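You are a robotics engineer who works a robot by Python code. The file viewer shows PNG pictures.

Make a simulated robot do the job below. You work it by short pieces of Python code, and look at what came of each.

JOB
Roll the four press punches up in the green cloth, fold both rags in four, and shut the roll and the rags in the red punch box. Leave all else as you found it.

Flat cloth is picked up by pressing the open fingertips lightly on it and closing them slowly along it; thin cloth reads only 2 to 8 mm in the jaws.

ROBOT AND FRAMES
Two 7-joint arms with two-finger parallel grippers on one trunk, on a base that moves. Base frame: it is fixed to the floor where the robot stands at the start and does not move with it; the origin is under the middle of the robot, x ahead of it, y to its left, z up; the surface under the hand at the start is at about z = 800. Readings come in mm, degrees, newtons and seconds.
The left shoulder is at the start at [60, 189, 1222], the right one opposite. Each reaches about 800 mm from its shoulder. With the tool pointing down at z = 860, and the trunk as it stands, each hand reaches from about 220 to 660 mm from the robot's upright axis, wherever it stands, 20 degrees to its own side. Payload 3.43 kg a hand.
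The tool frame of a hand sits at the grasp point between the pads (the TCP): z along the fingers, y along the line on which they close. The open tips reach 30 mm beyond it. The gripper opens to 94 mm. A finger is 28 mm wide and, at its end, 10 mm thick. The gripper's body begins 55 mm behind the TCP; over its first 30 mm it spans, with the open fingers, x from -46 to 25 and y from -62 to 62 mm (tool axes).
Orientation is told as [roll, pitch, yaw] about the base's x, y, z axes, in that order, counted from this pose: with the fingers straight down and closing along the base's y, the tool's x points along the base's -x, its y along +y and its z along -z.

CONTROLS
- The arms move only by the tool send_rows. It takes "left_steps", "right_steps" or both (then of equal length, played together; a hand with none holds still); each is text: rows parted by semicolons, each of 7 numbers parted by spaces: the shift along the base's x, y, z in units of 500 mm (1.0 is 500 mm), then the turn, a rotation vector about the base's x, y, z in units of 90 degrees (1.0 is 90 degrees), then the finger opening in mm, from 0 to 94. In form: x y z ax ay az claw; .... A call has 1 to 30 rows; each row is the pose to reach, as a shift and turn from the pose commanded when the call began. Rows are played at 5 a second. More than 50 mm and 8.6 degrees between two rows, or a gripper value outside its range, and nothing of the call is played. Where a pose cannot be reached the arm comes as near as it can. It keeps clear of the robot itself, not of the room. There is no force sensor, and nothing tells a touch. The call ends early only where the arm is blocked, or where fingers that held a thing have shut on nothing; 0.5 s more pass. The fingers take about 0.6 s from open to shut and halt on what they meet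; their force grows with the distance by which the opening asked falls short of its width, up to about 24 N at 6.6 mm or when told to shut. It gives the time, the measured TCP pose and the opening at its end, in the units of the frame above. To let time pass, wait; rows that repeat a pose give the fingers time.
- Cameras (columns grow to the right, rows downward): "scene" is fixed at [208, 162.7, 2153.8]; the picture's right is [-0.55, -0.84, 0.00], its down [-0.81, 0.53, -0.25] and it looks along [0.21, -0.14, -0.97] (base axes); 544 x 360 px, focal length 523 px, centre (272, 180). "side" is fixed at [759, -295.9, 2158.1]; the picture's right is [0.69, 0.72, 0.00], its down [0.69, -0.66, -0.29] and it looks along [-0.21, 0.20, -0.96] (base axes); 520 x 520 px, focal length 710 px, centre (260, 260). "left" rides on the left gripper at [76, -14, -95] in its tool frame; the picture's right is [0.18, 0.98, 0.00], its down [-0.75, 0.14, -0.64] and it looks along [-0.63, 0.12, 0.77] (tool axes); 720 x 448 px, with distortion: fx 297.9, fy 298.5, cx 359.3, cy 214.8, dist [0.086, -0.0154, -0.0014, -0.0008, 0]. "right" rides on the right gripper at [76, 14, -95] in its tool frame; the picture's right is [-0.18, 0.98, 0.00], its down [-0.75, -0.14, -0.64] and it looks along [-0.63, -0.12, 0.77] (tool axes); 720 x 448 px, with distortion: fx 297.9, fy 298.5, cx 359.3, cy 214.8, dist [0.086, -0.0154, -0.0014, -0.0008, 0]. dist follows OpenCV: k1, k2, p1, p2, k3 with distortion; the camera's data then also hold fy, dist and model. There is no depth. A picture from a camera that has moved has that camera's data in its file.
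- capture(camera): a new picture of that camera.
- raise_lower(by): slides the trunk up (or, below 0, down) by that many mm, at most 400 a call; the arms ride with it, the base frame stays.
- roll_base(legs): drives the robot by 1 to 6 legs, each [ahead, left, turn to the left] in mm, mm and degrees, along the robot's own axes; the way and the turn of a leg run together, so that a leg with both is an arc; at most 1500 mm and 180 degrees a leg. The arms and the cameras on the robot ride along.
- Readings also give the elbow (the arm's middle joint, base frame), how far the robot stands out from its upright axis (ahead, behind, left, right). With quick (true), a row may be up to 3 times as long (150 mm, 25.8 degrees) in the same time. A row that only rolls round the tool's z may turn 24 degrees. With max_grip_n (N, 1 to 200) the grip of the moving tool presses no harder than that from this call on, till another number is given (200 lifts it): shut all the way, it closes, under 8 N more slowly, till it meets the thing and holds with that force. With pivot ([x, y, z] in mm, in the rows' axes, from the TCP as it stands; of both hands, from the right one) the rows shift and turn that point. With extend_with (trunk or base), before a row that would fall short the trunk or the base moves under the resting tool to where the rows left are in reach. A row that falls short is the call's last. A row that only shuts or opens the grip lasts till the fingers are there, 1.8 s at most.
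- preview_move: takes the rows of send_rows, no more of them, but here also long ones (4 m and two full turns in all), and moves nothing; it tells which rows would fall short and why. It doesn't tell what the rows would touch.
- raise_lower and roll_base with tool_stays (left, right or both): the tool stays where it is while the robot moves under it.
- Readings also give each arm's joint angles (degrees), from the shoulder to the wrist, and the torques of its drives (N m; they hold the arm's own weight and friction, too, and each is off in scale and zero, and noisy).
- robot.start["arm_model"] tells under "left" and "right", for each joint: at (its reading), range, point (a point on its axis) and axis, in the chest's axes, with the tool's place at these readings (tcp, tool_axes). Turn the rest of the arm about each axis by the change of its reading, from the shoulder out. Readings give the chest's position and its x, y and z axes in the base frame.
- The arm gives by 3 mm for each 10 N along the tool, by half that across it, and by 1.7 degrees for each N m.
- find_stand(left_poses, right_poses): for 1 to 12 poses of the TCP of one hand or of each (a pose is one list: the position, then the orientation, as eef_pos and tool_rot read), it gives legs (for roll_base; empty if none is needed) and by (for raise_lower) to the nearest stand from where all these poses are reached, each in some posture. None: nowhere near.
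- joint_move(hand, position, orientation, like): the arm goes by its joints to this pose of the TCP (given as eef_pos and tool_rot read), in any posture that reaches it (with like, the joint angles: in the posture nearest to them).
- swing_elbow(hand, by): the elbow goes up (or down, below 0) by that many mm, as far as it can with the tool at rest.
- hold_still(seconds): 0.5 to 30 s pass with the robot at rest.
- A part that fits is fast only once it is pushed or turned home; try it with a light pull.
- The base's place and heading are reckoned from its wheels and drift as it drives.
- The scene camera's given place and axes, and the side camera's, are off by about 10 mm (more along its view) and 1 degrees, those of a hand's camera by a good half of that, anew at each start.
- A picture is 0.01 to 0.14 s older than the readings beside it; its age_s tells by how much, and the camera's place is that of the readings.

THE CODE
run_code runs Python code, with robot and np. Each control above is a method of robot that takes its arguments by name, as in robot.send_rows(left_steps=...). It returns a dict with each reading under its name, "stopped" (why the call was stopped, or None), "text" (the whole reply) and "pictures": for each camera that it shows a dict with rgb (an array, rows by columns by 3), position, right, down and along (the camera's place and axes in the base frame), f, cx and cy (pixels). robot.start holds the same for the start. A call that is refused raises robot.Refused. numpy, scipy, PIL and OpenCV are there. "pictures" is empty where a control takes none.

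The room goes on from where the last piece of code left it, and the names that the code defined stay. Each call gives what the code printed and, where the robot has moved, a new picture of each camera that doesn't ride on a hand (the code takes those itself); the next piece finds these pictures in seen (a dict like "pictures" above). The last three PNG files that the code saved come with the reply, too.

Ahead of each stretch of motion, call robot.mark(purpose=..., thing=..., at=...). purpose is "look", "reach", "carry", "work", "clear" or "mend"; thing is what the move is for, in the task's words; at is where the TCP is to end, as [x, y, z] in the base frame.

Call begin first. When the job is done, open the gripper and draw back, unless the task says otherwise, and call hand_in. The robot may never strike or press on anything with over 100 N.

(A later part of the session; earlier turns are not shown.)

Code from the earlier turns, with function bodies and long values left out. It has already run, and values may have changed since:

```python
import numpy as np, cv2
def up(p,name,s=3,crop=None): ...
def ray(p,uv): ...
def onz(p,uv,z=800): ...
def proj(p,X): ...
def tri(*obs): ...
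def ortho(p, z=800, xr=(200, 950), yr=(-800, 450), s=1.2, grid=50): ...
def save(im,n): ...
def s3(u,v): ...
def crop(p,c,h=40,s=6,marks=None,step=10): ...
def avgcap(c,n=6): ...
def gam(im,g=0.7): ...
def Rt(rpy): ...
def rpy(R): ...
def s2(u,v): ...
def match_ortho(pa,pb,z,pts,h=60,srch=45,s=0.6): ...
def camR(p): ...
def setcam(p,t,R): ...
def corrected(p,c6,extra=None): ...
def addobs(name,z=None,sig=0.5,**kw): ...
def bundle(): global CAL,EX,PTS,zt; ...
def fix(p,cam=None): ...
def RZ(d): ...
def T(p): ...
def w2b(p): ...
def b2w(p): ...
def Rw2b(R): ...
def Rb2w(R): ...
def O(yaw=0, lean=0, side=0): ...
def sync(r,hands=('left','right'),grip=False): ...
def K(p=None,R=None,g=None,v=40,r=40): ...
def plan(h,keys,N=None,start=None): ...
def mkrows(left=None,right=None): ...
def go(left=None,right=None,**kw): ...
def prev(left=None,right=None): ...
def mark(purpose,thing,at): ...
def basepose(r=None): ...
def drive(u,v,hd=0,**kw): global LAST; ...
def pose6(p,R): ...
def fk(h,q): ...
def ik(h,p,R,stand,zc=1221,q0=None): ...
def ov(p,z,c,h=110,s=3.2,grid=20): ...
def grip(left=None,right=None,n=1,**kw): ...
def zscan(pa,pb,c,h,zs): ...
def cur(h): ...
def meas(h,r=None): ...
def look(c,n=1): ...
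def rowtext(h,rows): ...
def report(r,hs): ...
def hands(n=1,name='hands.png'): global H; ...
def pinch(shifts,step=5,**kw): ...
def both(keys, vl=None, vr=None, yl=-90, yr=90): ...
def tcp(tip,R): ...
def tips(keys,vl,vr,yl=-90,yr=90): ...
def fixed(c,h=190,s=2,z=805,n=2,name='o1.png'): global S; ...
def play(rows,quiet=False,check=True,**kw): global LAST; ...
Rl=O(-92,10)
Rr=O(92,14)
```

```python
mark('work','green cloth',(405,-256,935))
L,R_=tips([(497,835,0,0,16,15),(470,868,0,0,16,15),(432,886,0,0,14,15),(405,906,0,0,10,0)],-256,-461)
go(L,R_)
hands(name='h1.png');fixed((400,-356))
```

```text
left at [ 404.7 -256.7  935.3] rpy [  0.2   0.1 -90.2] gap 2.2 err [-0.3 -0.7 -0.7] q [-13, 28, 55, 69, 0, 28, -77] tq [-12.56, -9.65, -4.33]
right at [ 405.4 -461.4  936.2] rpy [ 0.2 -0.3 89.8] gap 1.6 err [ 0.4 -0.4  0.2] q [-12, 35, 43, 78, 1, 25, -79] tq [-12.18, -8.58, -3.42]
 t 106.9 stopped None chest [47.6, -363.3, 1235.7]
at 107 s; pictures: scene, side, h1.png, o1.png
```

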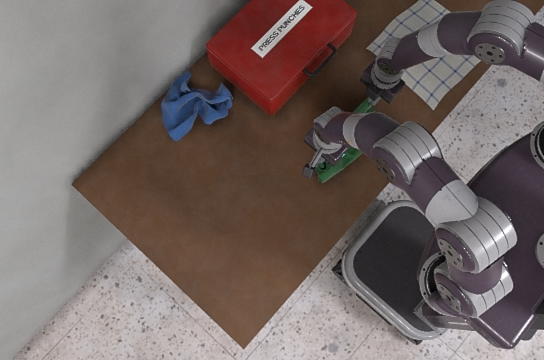

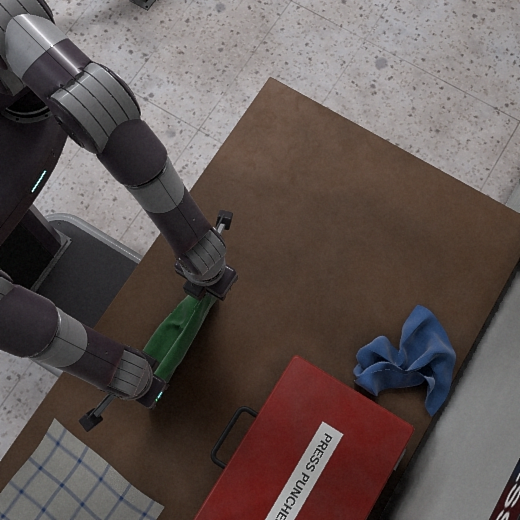

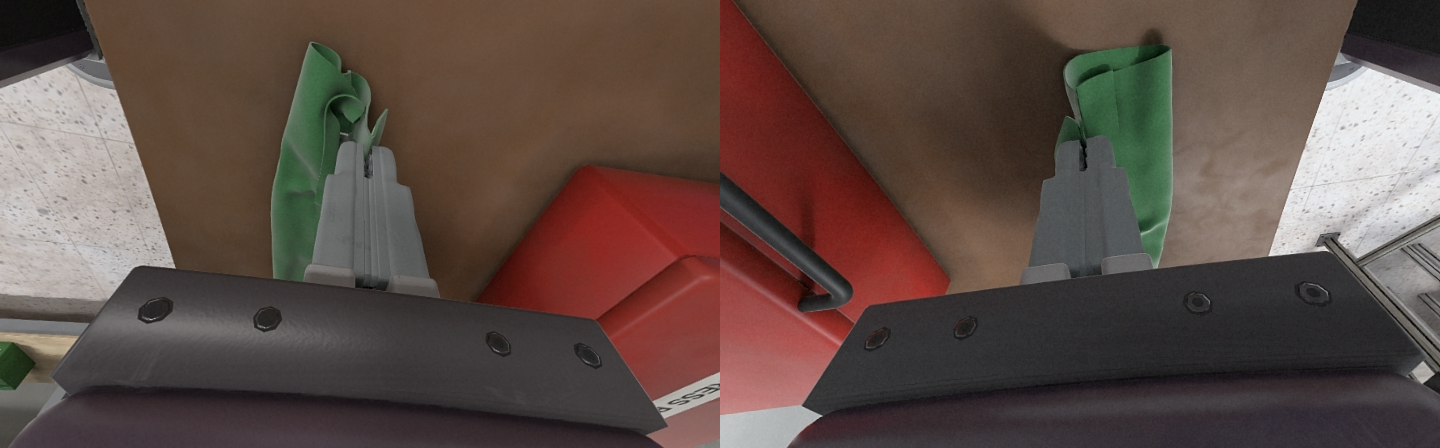

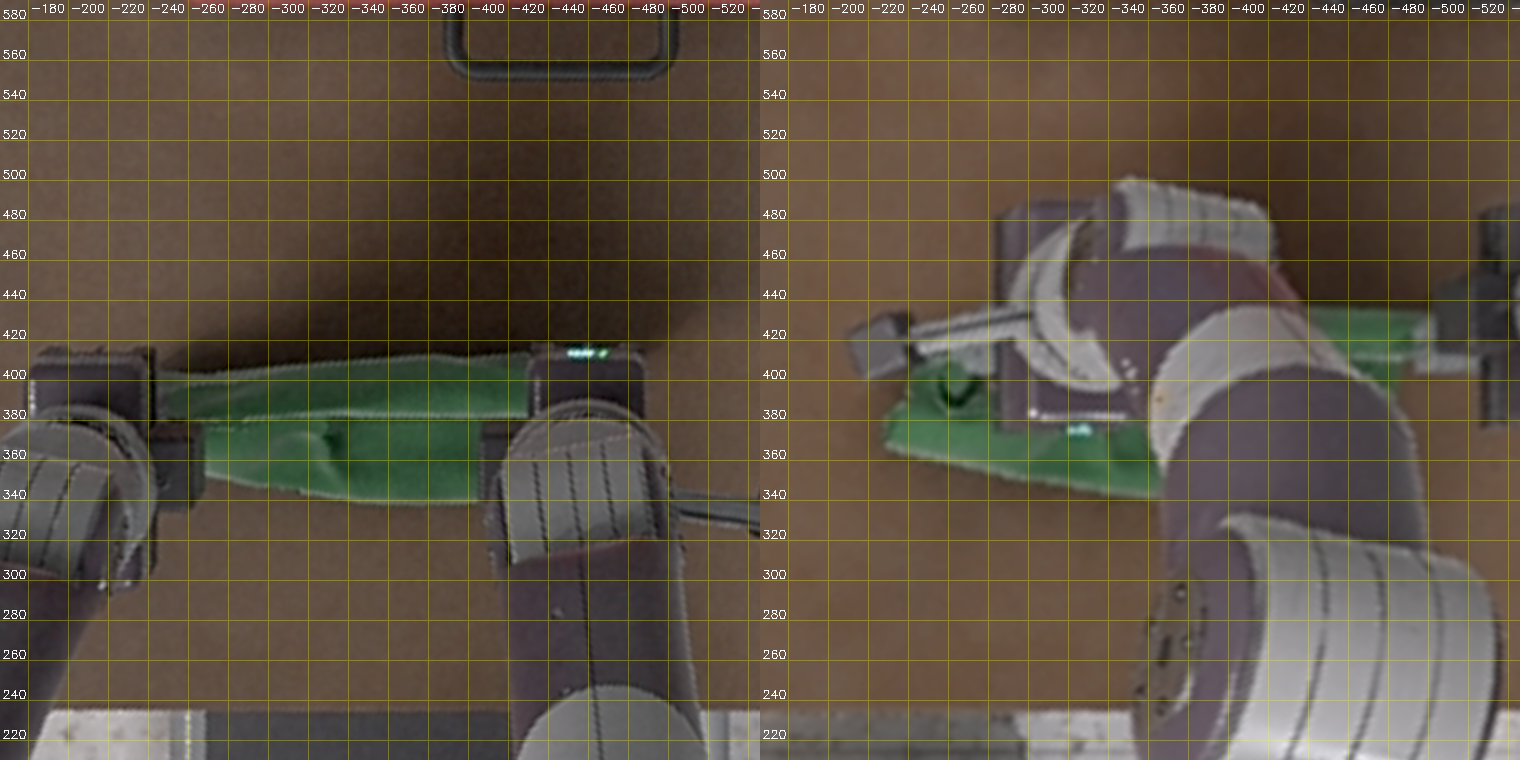

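```python
mark('work','green cloth',(376,-256,965))
L,R_=tips([(376,934,0,0,9,0)],-256,-461)
go(L,R_)
hands(2,name='h1.png');fixed((400,-356))
save(np.hstack([gam(crop(H['left'],(320,150),(90,130),3.5),.7),gam(crop(H['right'],(390,150),(90,130),3.5),.7)]),'o2.png')
```

```text
left at [ 375.8 -256.   963.4] rpy [  0.2   0.1 -90.2] gap 2.2 err [-0.2 -0.  -0.6] q [-14, 18, 57, 77, 0, 27, -76] tq [-10.85, -9.14, -4.08]
right at [ 376.3 -461.2  963.3] rpy [ 0.3 -0.3 89.8] gap 1.6 err [ 0.3 -0.2 -0.7] q [-12, 26, 45, 86, 1, 24, -78] tq [-10.98, -8.36, -3.22]
 t 109.0 stopped None chest [47.4, -363.3, 1235.7]
at 109 s; pictures: scene, side, h1.png, o1.png, o2.png
```

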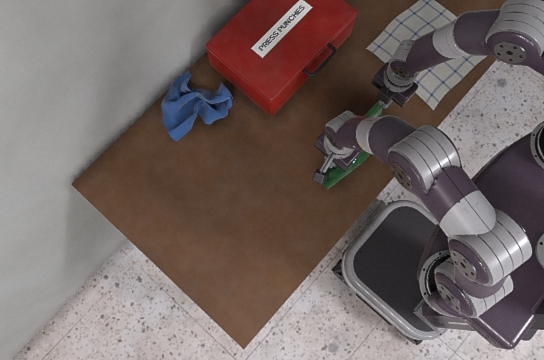

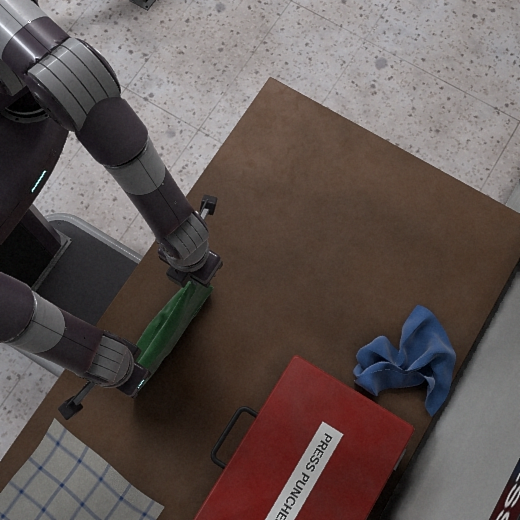

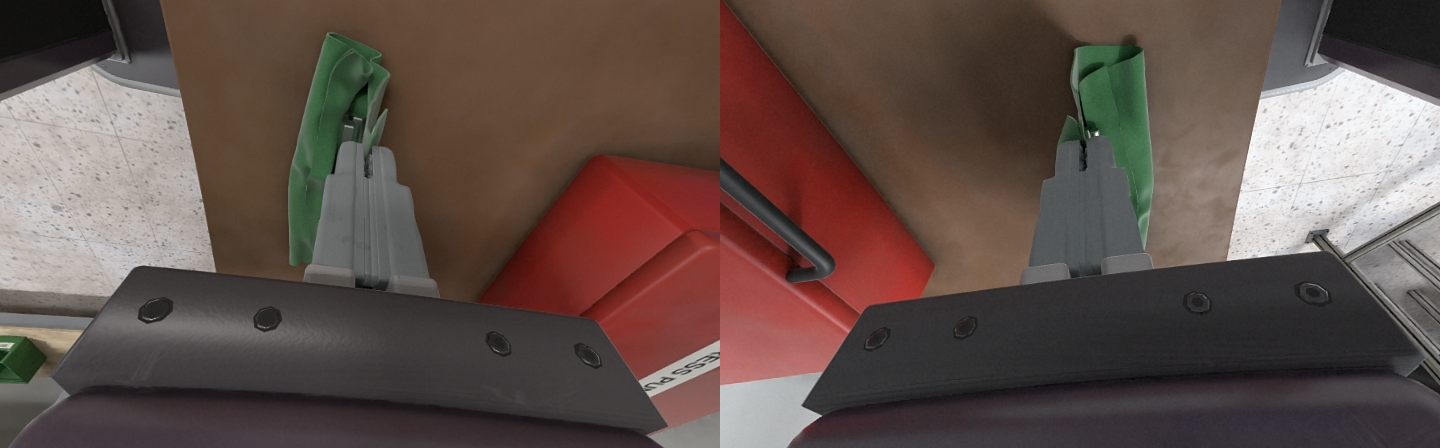

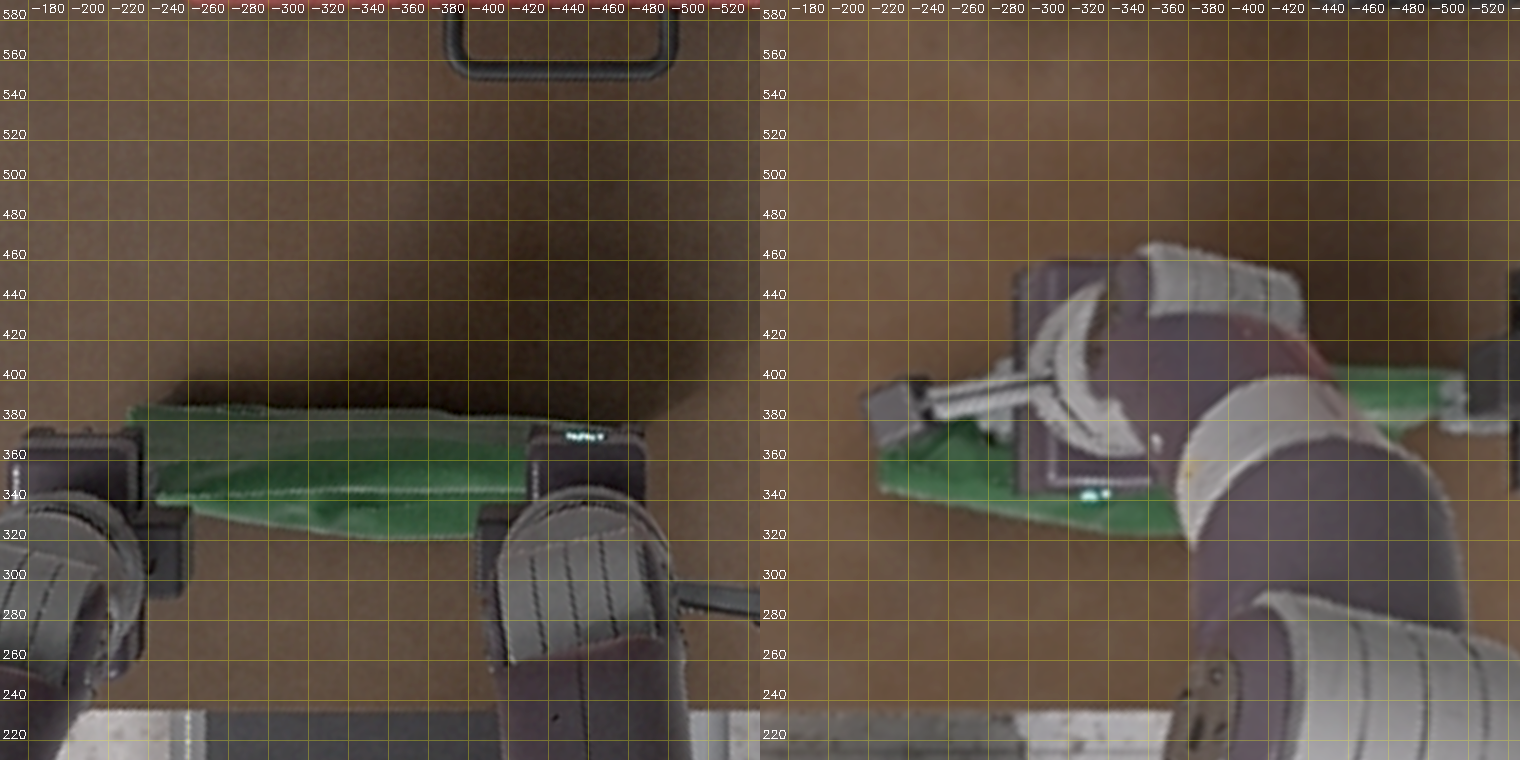

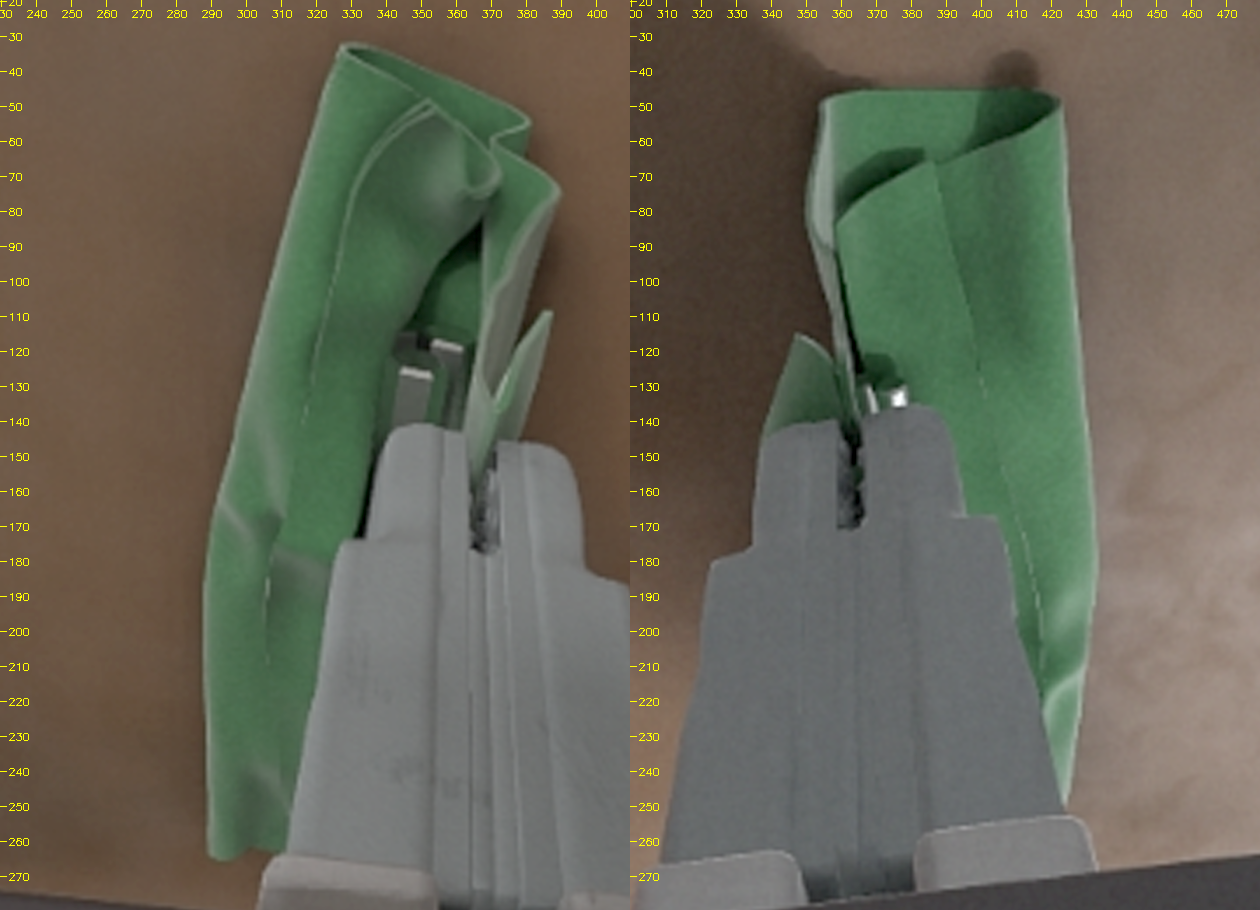

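```python
L,R_=tips([(345,928,0,0,20,20),(305,902,0,0,20,20),(275,862,0,0,18,20),(264,826,0,0,14,8),(266,808,0,0,8,0)],-256,-461)
mark('work','green cloth',L[-1]['p'])
go(L,R_)
hands(2,name='h1.png');fixed((380,-356))
```

```text
left at [ 265.4 -256.   837.9] rpy [  0.1   0.  -90.2] gap 2.2 err [-0.6 -0.  -0.1] q [-20, 27, 74, 79, -4, 1, -67] tq [-9.74, -6.65, -1.3]
right at [ 266.8 -460.9  838.5] rpy [ 0.2 -0.3 89.8] gap 1.6 err [0.8 0.1 0.5] q [-18, 28, 73, 78, 11, 1, -84] tq [-8.91, -6.25, -0.63]
 t 112.3 stopped None chest [46.8, -363.4, 1230.2]
at 112 s; pictures: scene, side, h1.png, o1.png
```

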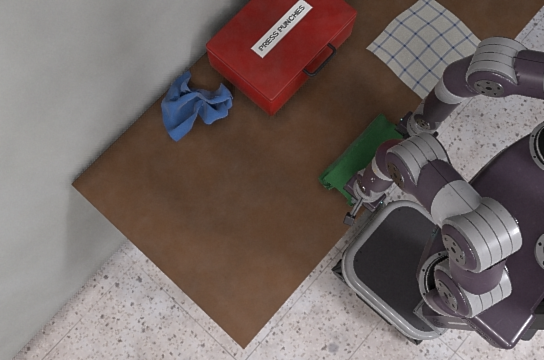

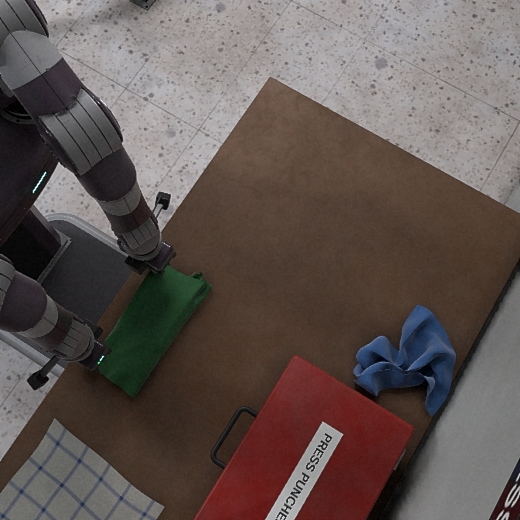

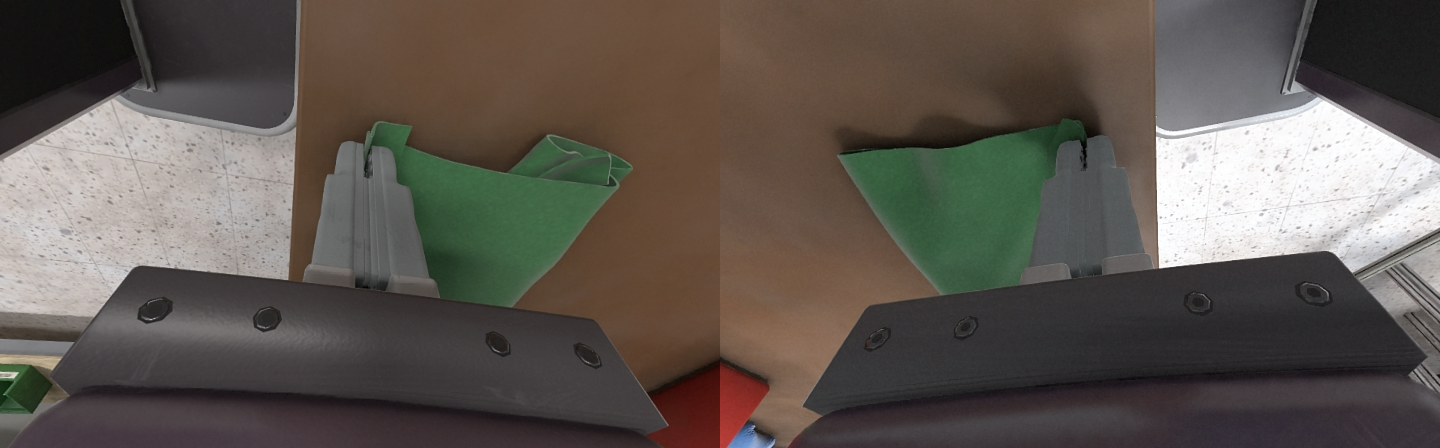

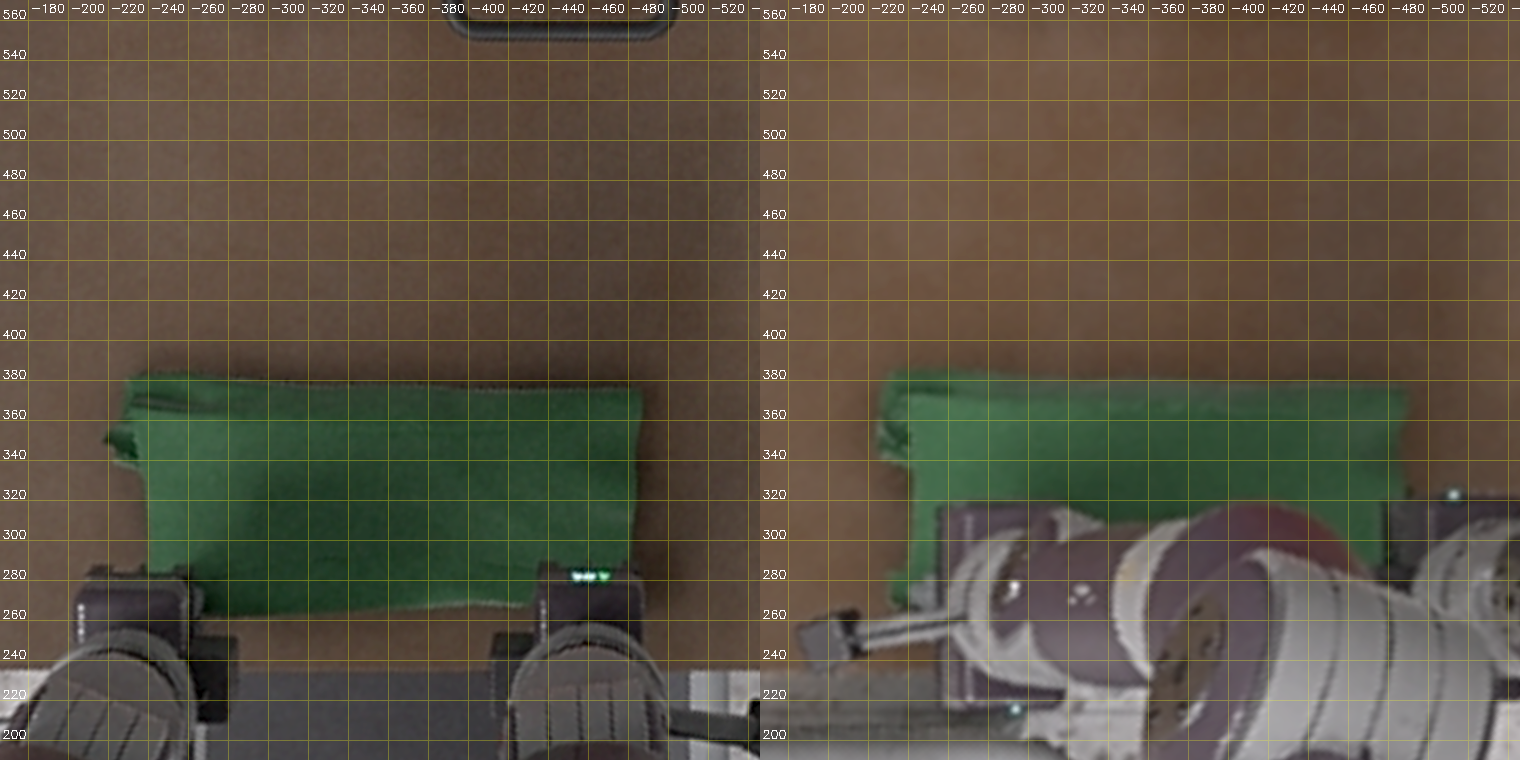

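```python
mark('clear','green cloth',(265,-461,870))
grip(left=26,right=26,quiet=True)
mark('reach','roll',(348,-346,885))
go(left=[K((264,-256,880),None,26,v=30,r=20),K((340,-170,900),None,60)],right=[K((264,-461,880),None,26,v=30,r=20),K((348,-348,885),None,90)])
hands(3,name='h1.png');fixed((380,-356))
save(gam(np.hstack([ortho(H['left'],803,(230,410),(-400,-200),3.5,20),ortho(H['right'],810,(230,410),(-480,-260),3.5,20)]),.7),'o2.png')
```

```text
left at [ 340.  -170.4  899.4] rpy [ -0.2   0.2 -90.1] gap 59.8 err [ 0.  -0.4 -0.6] q [0, 22, 65, 79, -1, 15, -88] tq [-10.0, -8.8, -2.84]
right at [ 348.8 -348.5  884.5] rpy [ 0.2 -0.1 89.7] gap 89.9 err [ 0.8 -0.5 -0.5] q [-30, 41, 45, 75, 1, 19, -61] tq [-12.54, -7.82, -2.79]
 t 115.2 stopped None chest [46.9, -362.4, 1233.5]
at 115 s; pictures: scene, side, h1.png, o1.png, o2.png
```

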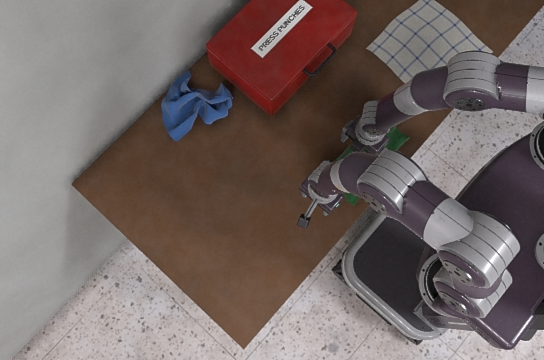

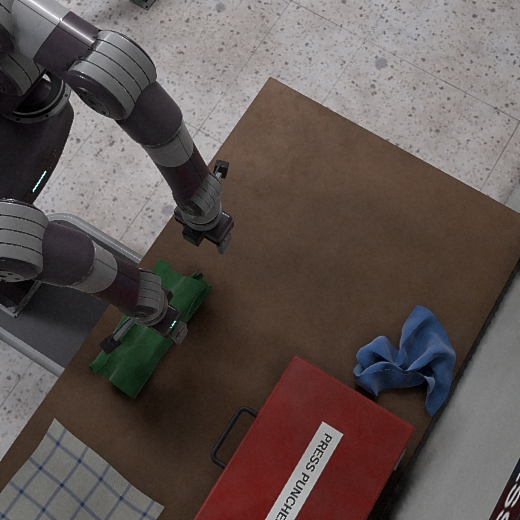

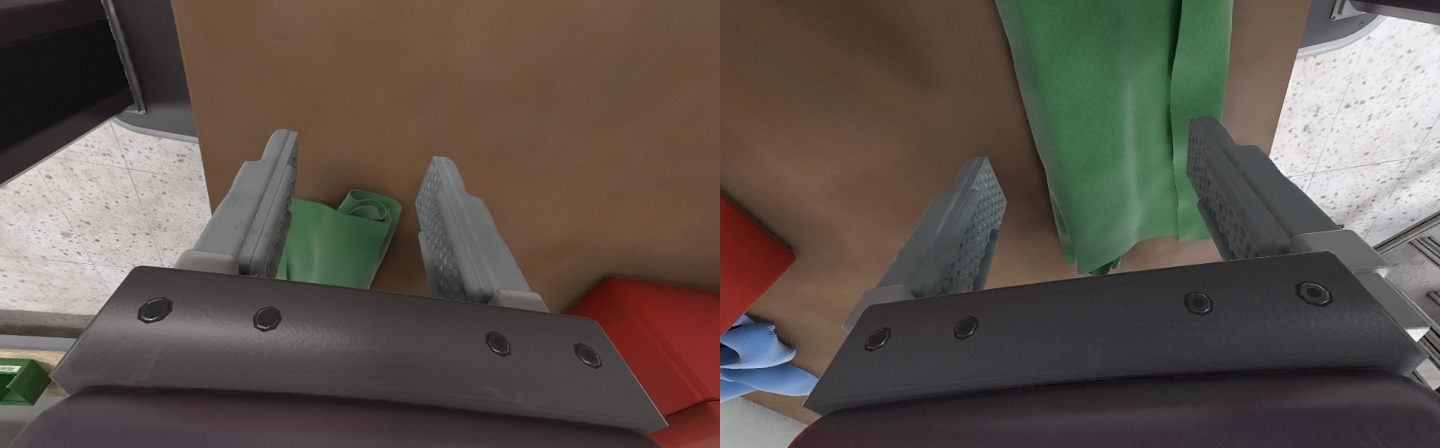

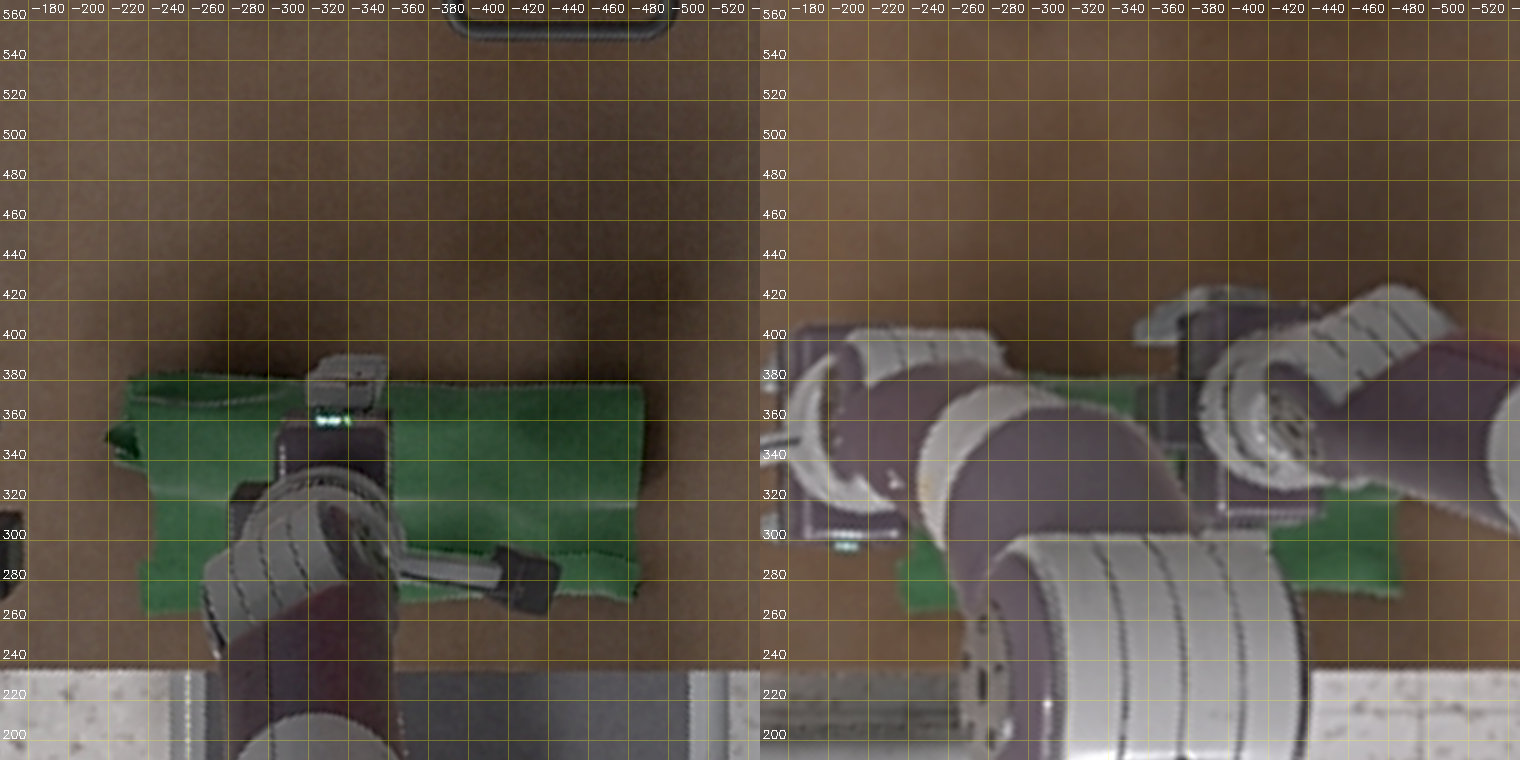

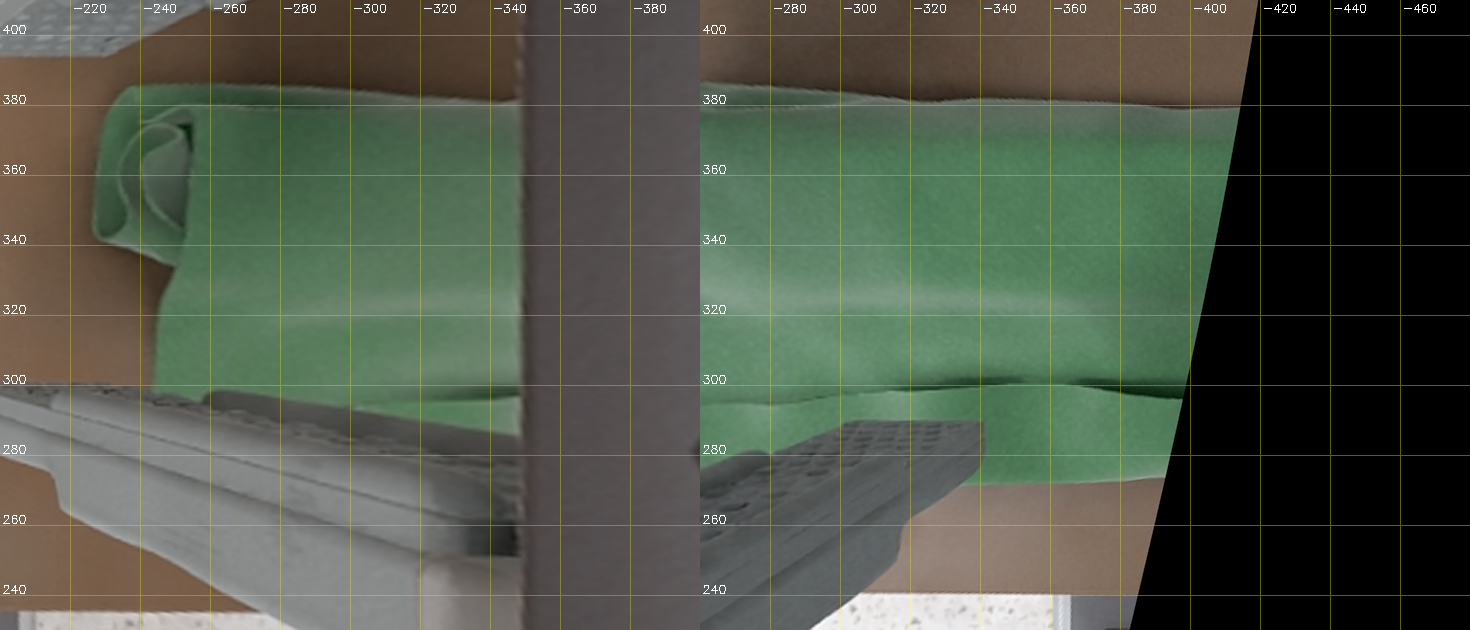

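```python
mark('reach','roll',(351,-346,833))
go(right=[K((352,-346,858),None,76,v=20,r=8),K((352,-346,832.6),v=10)])
p,R,g=cur('right')
play({'right':[(p+np.array([-s,0,0]),R,gg) for s,gg in[(3,68),(5,60),(7,52),(8,42),(8,30),(8,0),(8,0)]]})
hands(2,name='h1.png');fixed((380,-356))
```

```text
right at [ 352.6 -346.5  832.6] rpy [ 0.3  0.  89.8] gap 75.8 err [ 0.6 -0.5  0. ] q [-30, 51, 44, 68, 1, 17, -61] tq [-13.52, -7.56, -2.07]
 t 116.5 stopped None chest [47.0, -362.4, 1233.5]
right at [ 344.5 -346.5  832.9] rpy [ 0.4  0.  89.7] gap 44.2 err [ 0.5 -0.5  0.3] q [-30, 50, 45, 69, 1, 16, -60] tq [-12.66, -6.93, -1.89]
 t 118.5 stopped None chest [46.7, -362.5, 1233.5]
at 120 s; pictures: scene, side, h1.png, o1.png
```

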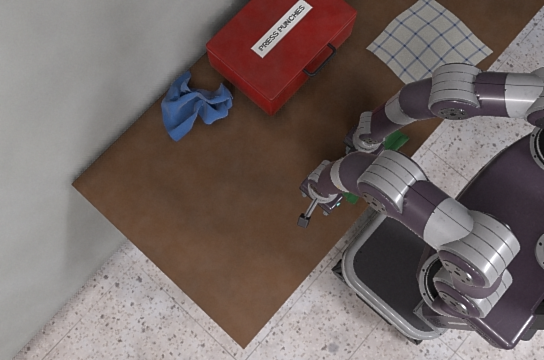

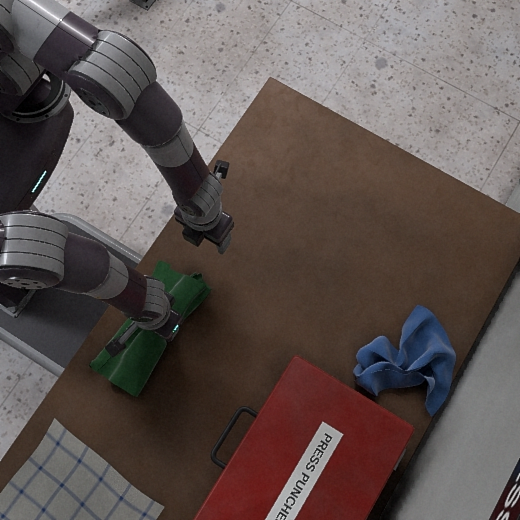

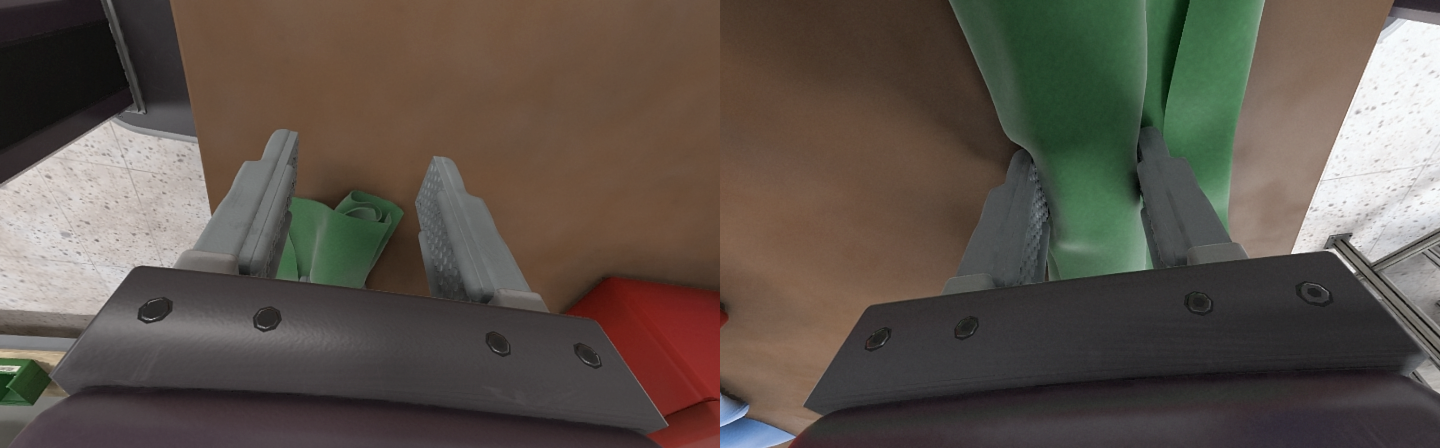

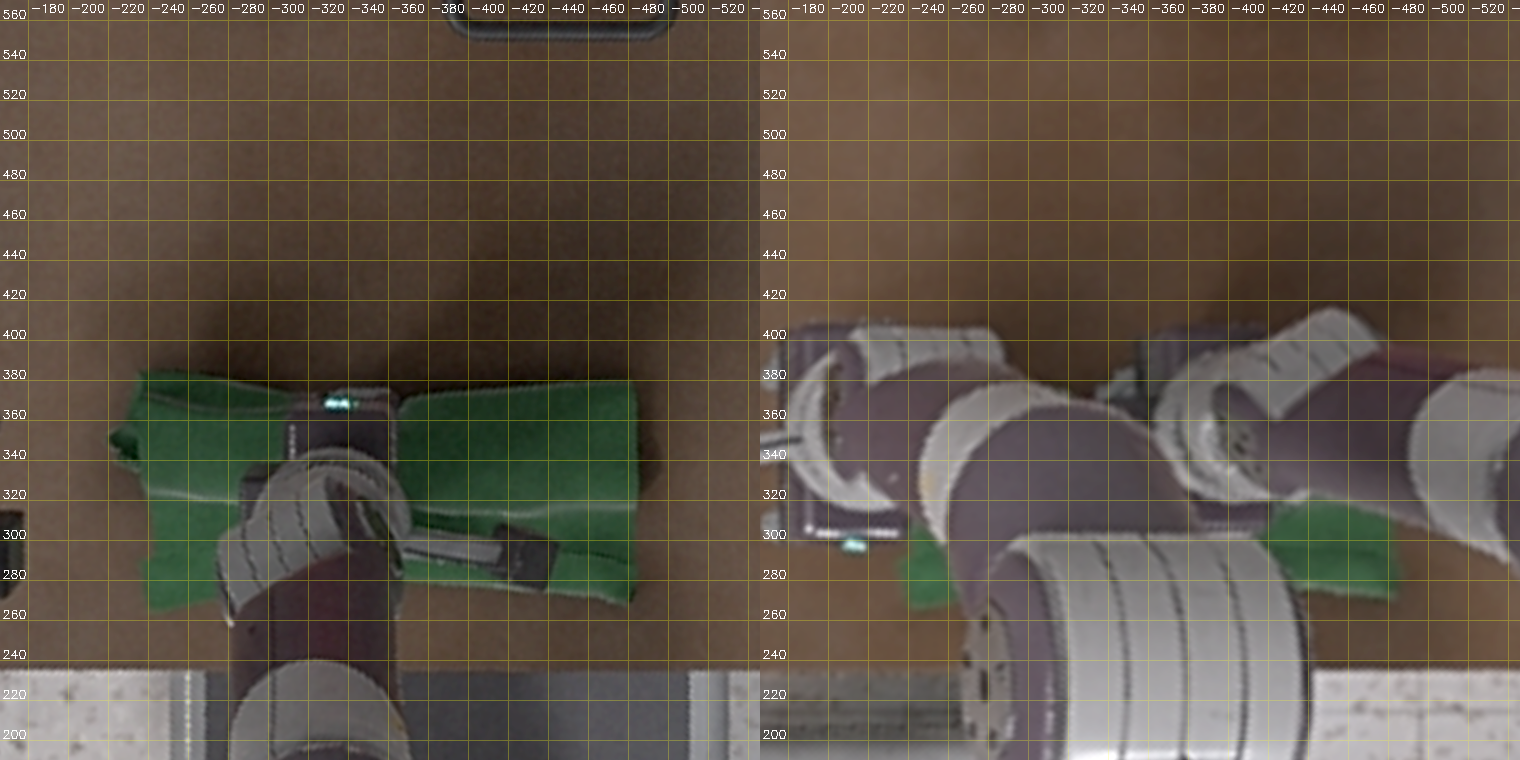

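```python
mark('work','roll',(430,-346,910))
go(right=[K((346,-346,860),None,0,v=10,r=15),K((440,-346,912),v=16)],left=[K((420,-165,960),None,94)])
hands(2,name='h1.png');fixed((400,-356),z=860)
```

```text
left at [ 420.7 -165.5  959.2] rpy [ -0.4   0.3 -90.1] gap 92.8 err [ 0.7 -0.5 -0.8] q [0, 25, 53, 70, -1, 32, -90] tq [-12.7, -9.38, -4.1]
right at [ 440.3 -346.3  911.7] rpy [ 0.2 -0.1 89.7] gap 42.6 err [ 0.3 -0.3 -0.3] q [-25, 51, 33, 61, 0, 35, -66] tq [-17.19, -10.83, -4.95]
 t 122.5 stopped None chest [48.0, -362.2, 1233.5]
at 124 s; pictures: scene, side, h1.png, o1.png
```

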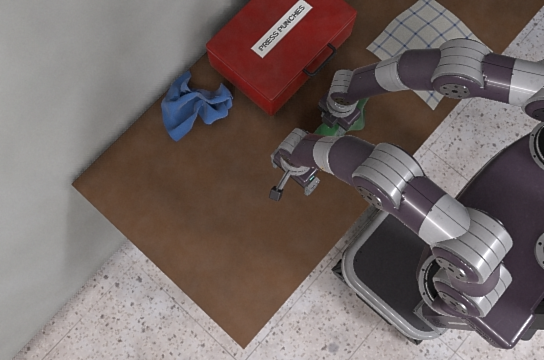

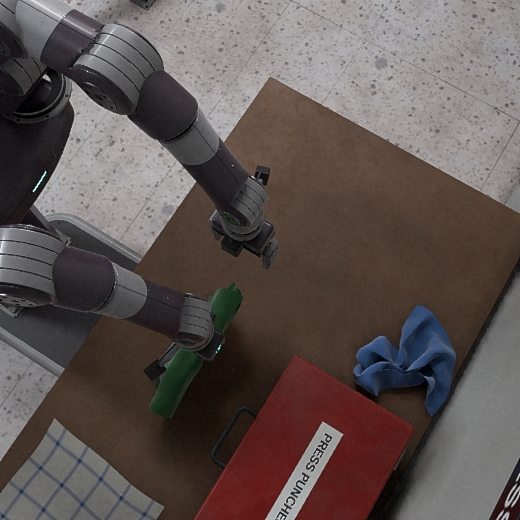

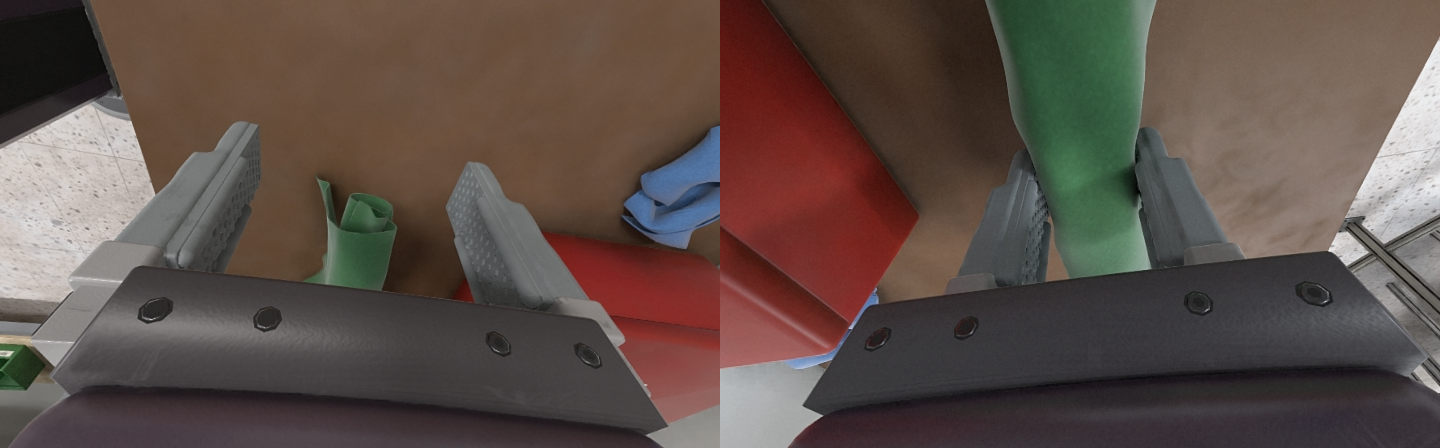

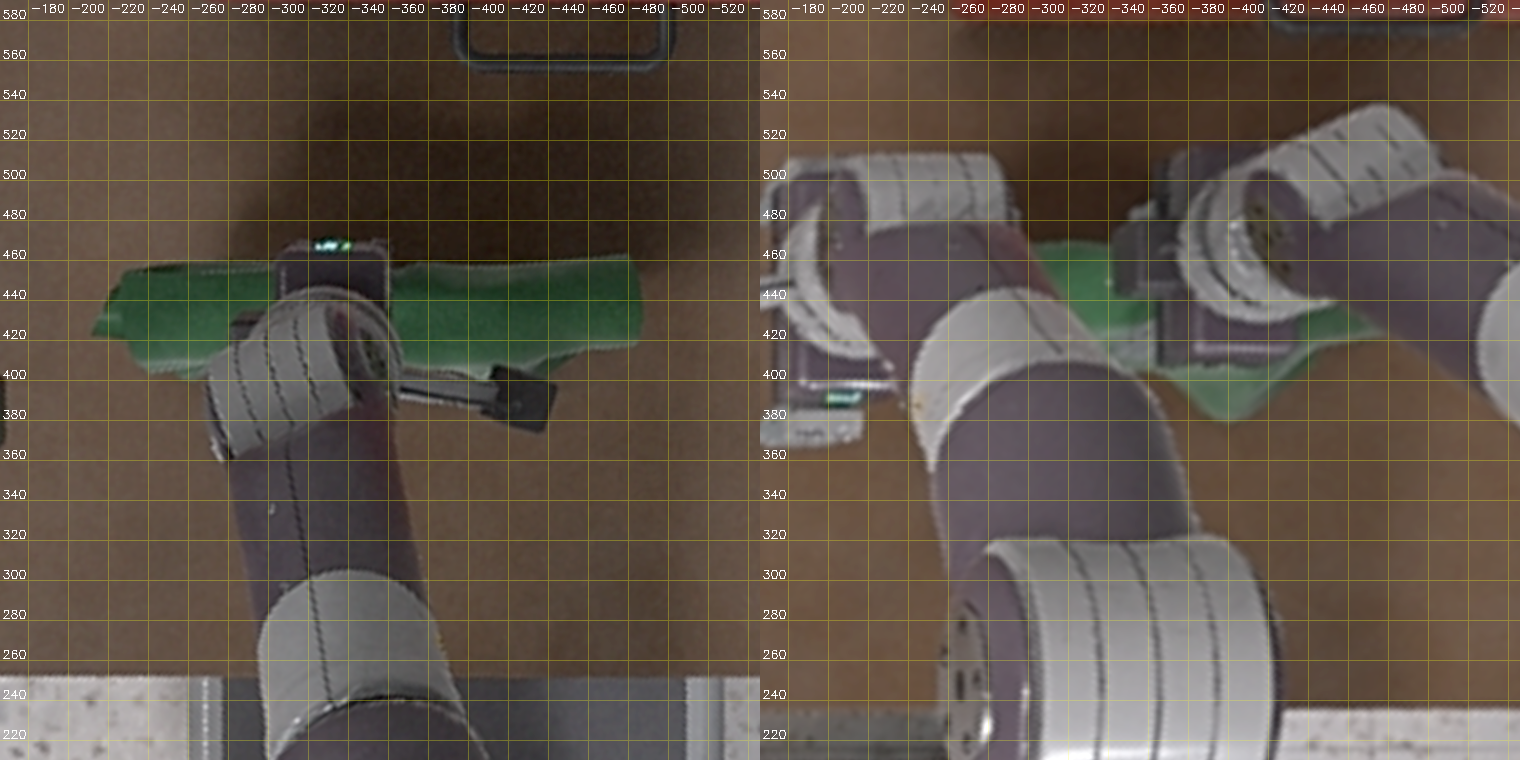

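```python
hands(3);S={k:look(k,6) for k in('scene','side')}
save(np.hstack([gam(crop(H['left'],(350,225),(70,70),6),.7),gam(crop(S['scene'],(340,135),(42,42),10),.6)]),'o2.png')
print(onz(H['left'],(317,177),830),onz(H['left'],(317,177),850),onz(H['left'],(352,193),880),onz(H['left'],(392,205),880),onz(H['left'],(327,222),900))
```

```text
[ 394.3 -238.   830. ] [ 395.4 -224.6  850. ] [ 422.6 -213.1  880. ] [ 453.  -218.2  880. ] [ 408.2 -225.7  900. ]
at 124 s; pictures: hands.png, o2.png
```

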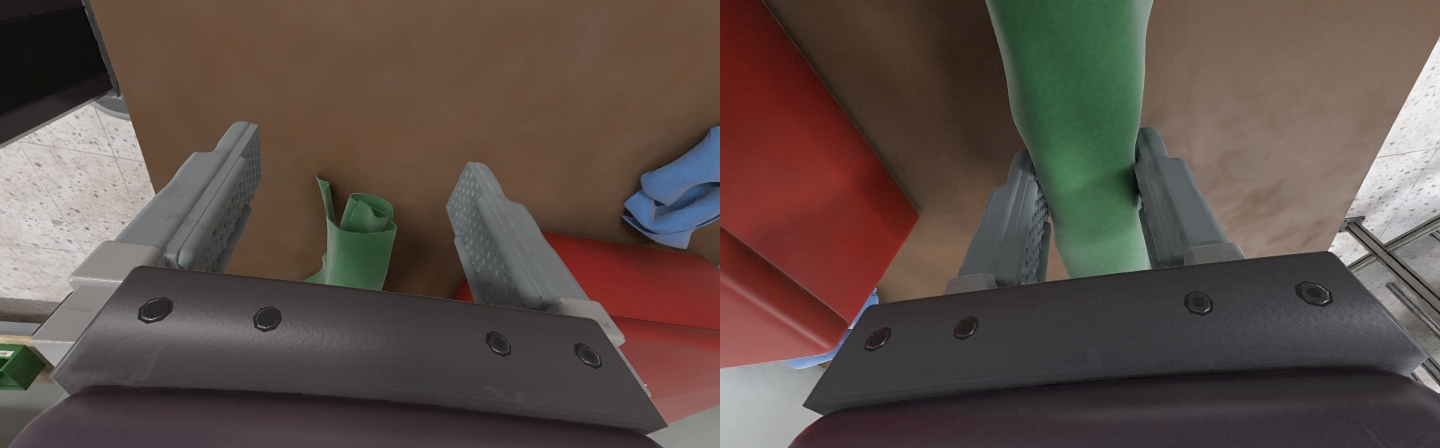

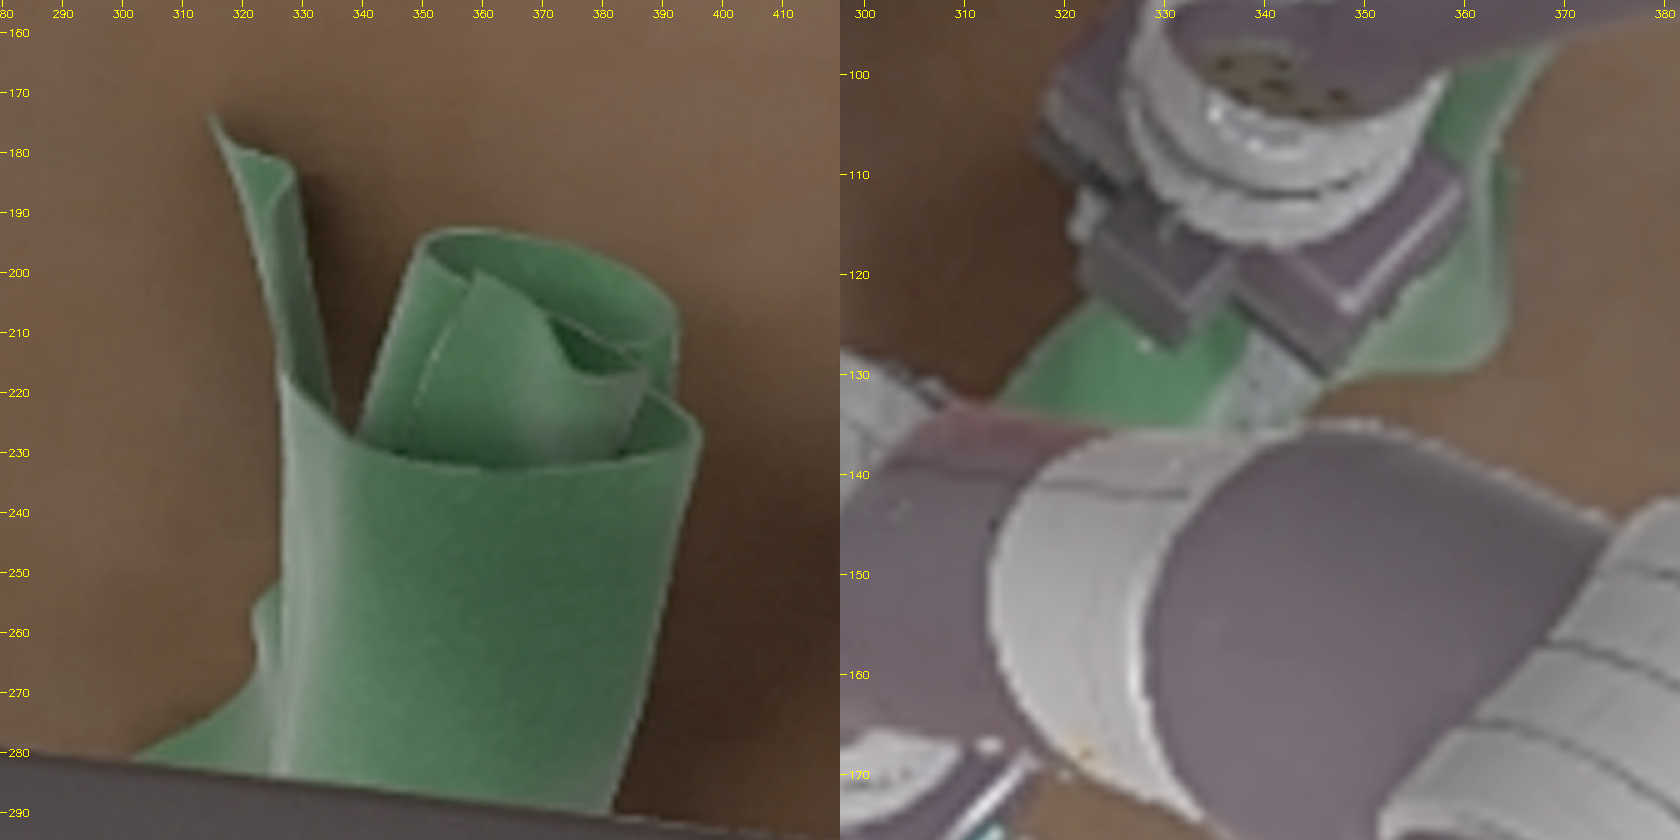

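```python
def tk(u,v,z,R,g=None,sp=20,r=15): return K(tcp((u,v,z),R),R,g,sp,r)
mark('work','roll',(400,-346,842))
go(right=[tk(505,-346,884,O(90,12),0,25,15),tk(485,-346,862,O(90,20),0,14),tk(452,-346,836,O(90,20),0,14),tk(420,-346,820,O(90,10),0,12),tk(405,-346,813,O(90,0),0,10)],left=[K((410,-150,915),None,94)])
hands(2,name='h1.png');fixed((400,-356),z=815)
```

```text
left at [ 416.5 -157.7  937.6] rpy [ -0.4   0.2 -90. ] gap 92.8 err [ 6.5 -7.7 22.6] q [2, 28, 54, 69, 0, 29, -91] tq [-13.19, -9.25, -3.58]
right at [ 463.5 -346.2  880.3] rpy [-20.   -0.3  90. ] gap 0.0 err [58.5 -0.2 37.3] q [-27, 45, 53, 53, -40, 14, -25] tq [-14.28, -8.81, -3.58]
 t 125.4 stopped stopped in row 7 (right hand): the held thing left the tool; the commanded pose is now the measured one chest [47.7, -362.3, 1233.6]
t: 125.4
left_eef_pos: [436.7, -51.7, 934.9]
left_tool_rot: [-0.4, 0.2, -74.9]
left_finger_gap: 92.8
left_joint angles: [1.5, 28.0, 54.1, 69.0, -0.5, 29.2, -90.9]
left_joint torques: [1.59, -13.19, -9.25, -3.58, -0.14, -0.14, -0.05]
left_elbow: [281.0, -99.0, 1362.0]
right_eef_pos: [535.4, -225.4, 875.3]
right_tool_rot: [-20.0, -0.3, 105.1]
right_finger_gap: 0.0
right_joint angles: [-27.3, 44.7, 53.3, 53.4, -40.2, 13.6, -24.8]
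right_joint torques: [0.18, -14.28, -8.81, -3.58, 0.03, -0.12, -0.05]
right_elbow: [347.0, -352.8, 1290.0]
left joints allow a turn about the tool's z of: [80.0, -260.0]
right joints allow a turn about the tool's z of: [220.0, -200.0]
trunk travel left (down, up): [-806.0, 184.0]
robot x, y, heading: [42.1, -364.8, 15.0]
stands out: [540.0, 260.0, 300.0, 280.0]
chest position: [47.7, -362.3, 1233.6]
chest axes: [[0.9661, 0.2581, -0.0023], [-0.2581, 0.9661, -0.0007], [0.0021, 0.0013, 1.0]]
stopped in row 7 (right hand): the held thing left the tool; the commanded pose is now the measured one
Traceback (most recent call last):
  File "code57", line 4, in <module>
    go(right=[tk(505,-346,884,O(90,12),0,25,15),tk(485,-346,862,O(90,20),0,14),tk(452,-346,836,O(90,20),0,14),tk(420,-346,820,O(90,10),0,12),tk(405,-346,813,O(90,0),0,10)],left=[K((410,-150,915),None,94)])
    ~~^^^^^^^^^^^^^^^^^^^^^^^^^^^^^^^^^^^^^^^^^^^^^^^^^^^^^^^^^^^^^^^^^^^^^^^^^^^^^^^^^^^^^^^^^^^^^^^^^^^^^^^^^^^^^^^^^^^^^^^^^^^^^^^^^^^^^^^^^^^^^^^^^^^^^^^^^^^^^^^^^^^^^^^^^^^^^^^^^^^^^^^^^^^^^^^^^^^^^^^
  File "code8", line 72, in go
    def go(left=None,right=None,**kw): return play(mkrows(left,right),**kw)
                                              ~~~~^^^^^^^^^^^^^^^^^^^^^^^^^
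  File "code29", line 14, in play
    report(r,rows);print(r['text']);sync(r,list(rows));raise RuntimeError('stopped')
                                                       ^^^^^^^^^^^^^^^^^^^^^^^^^^^^^
RuntimeError: stopped
at 125 s; pictures: scene, side
```

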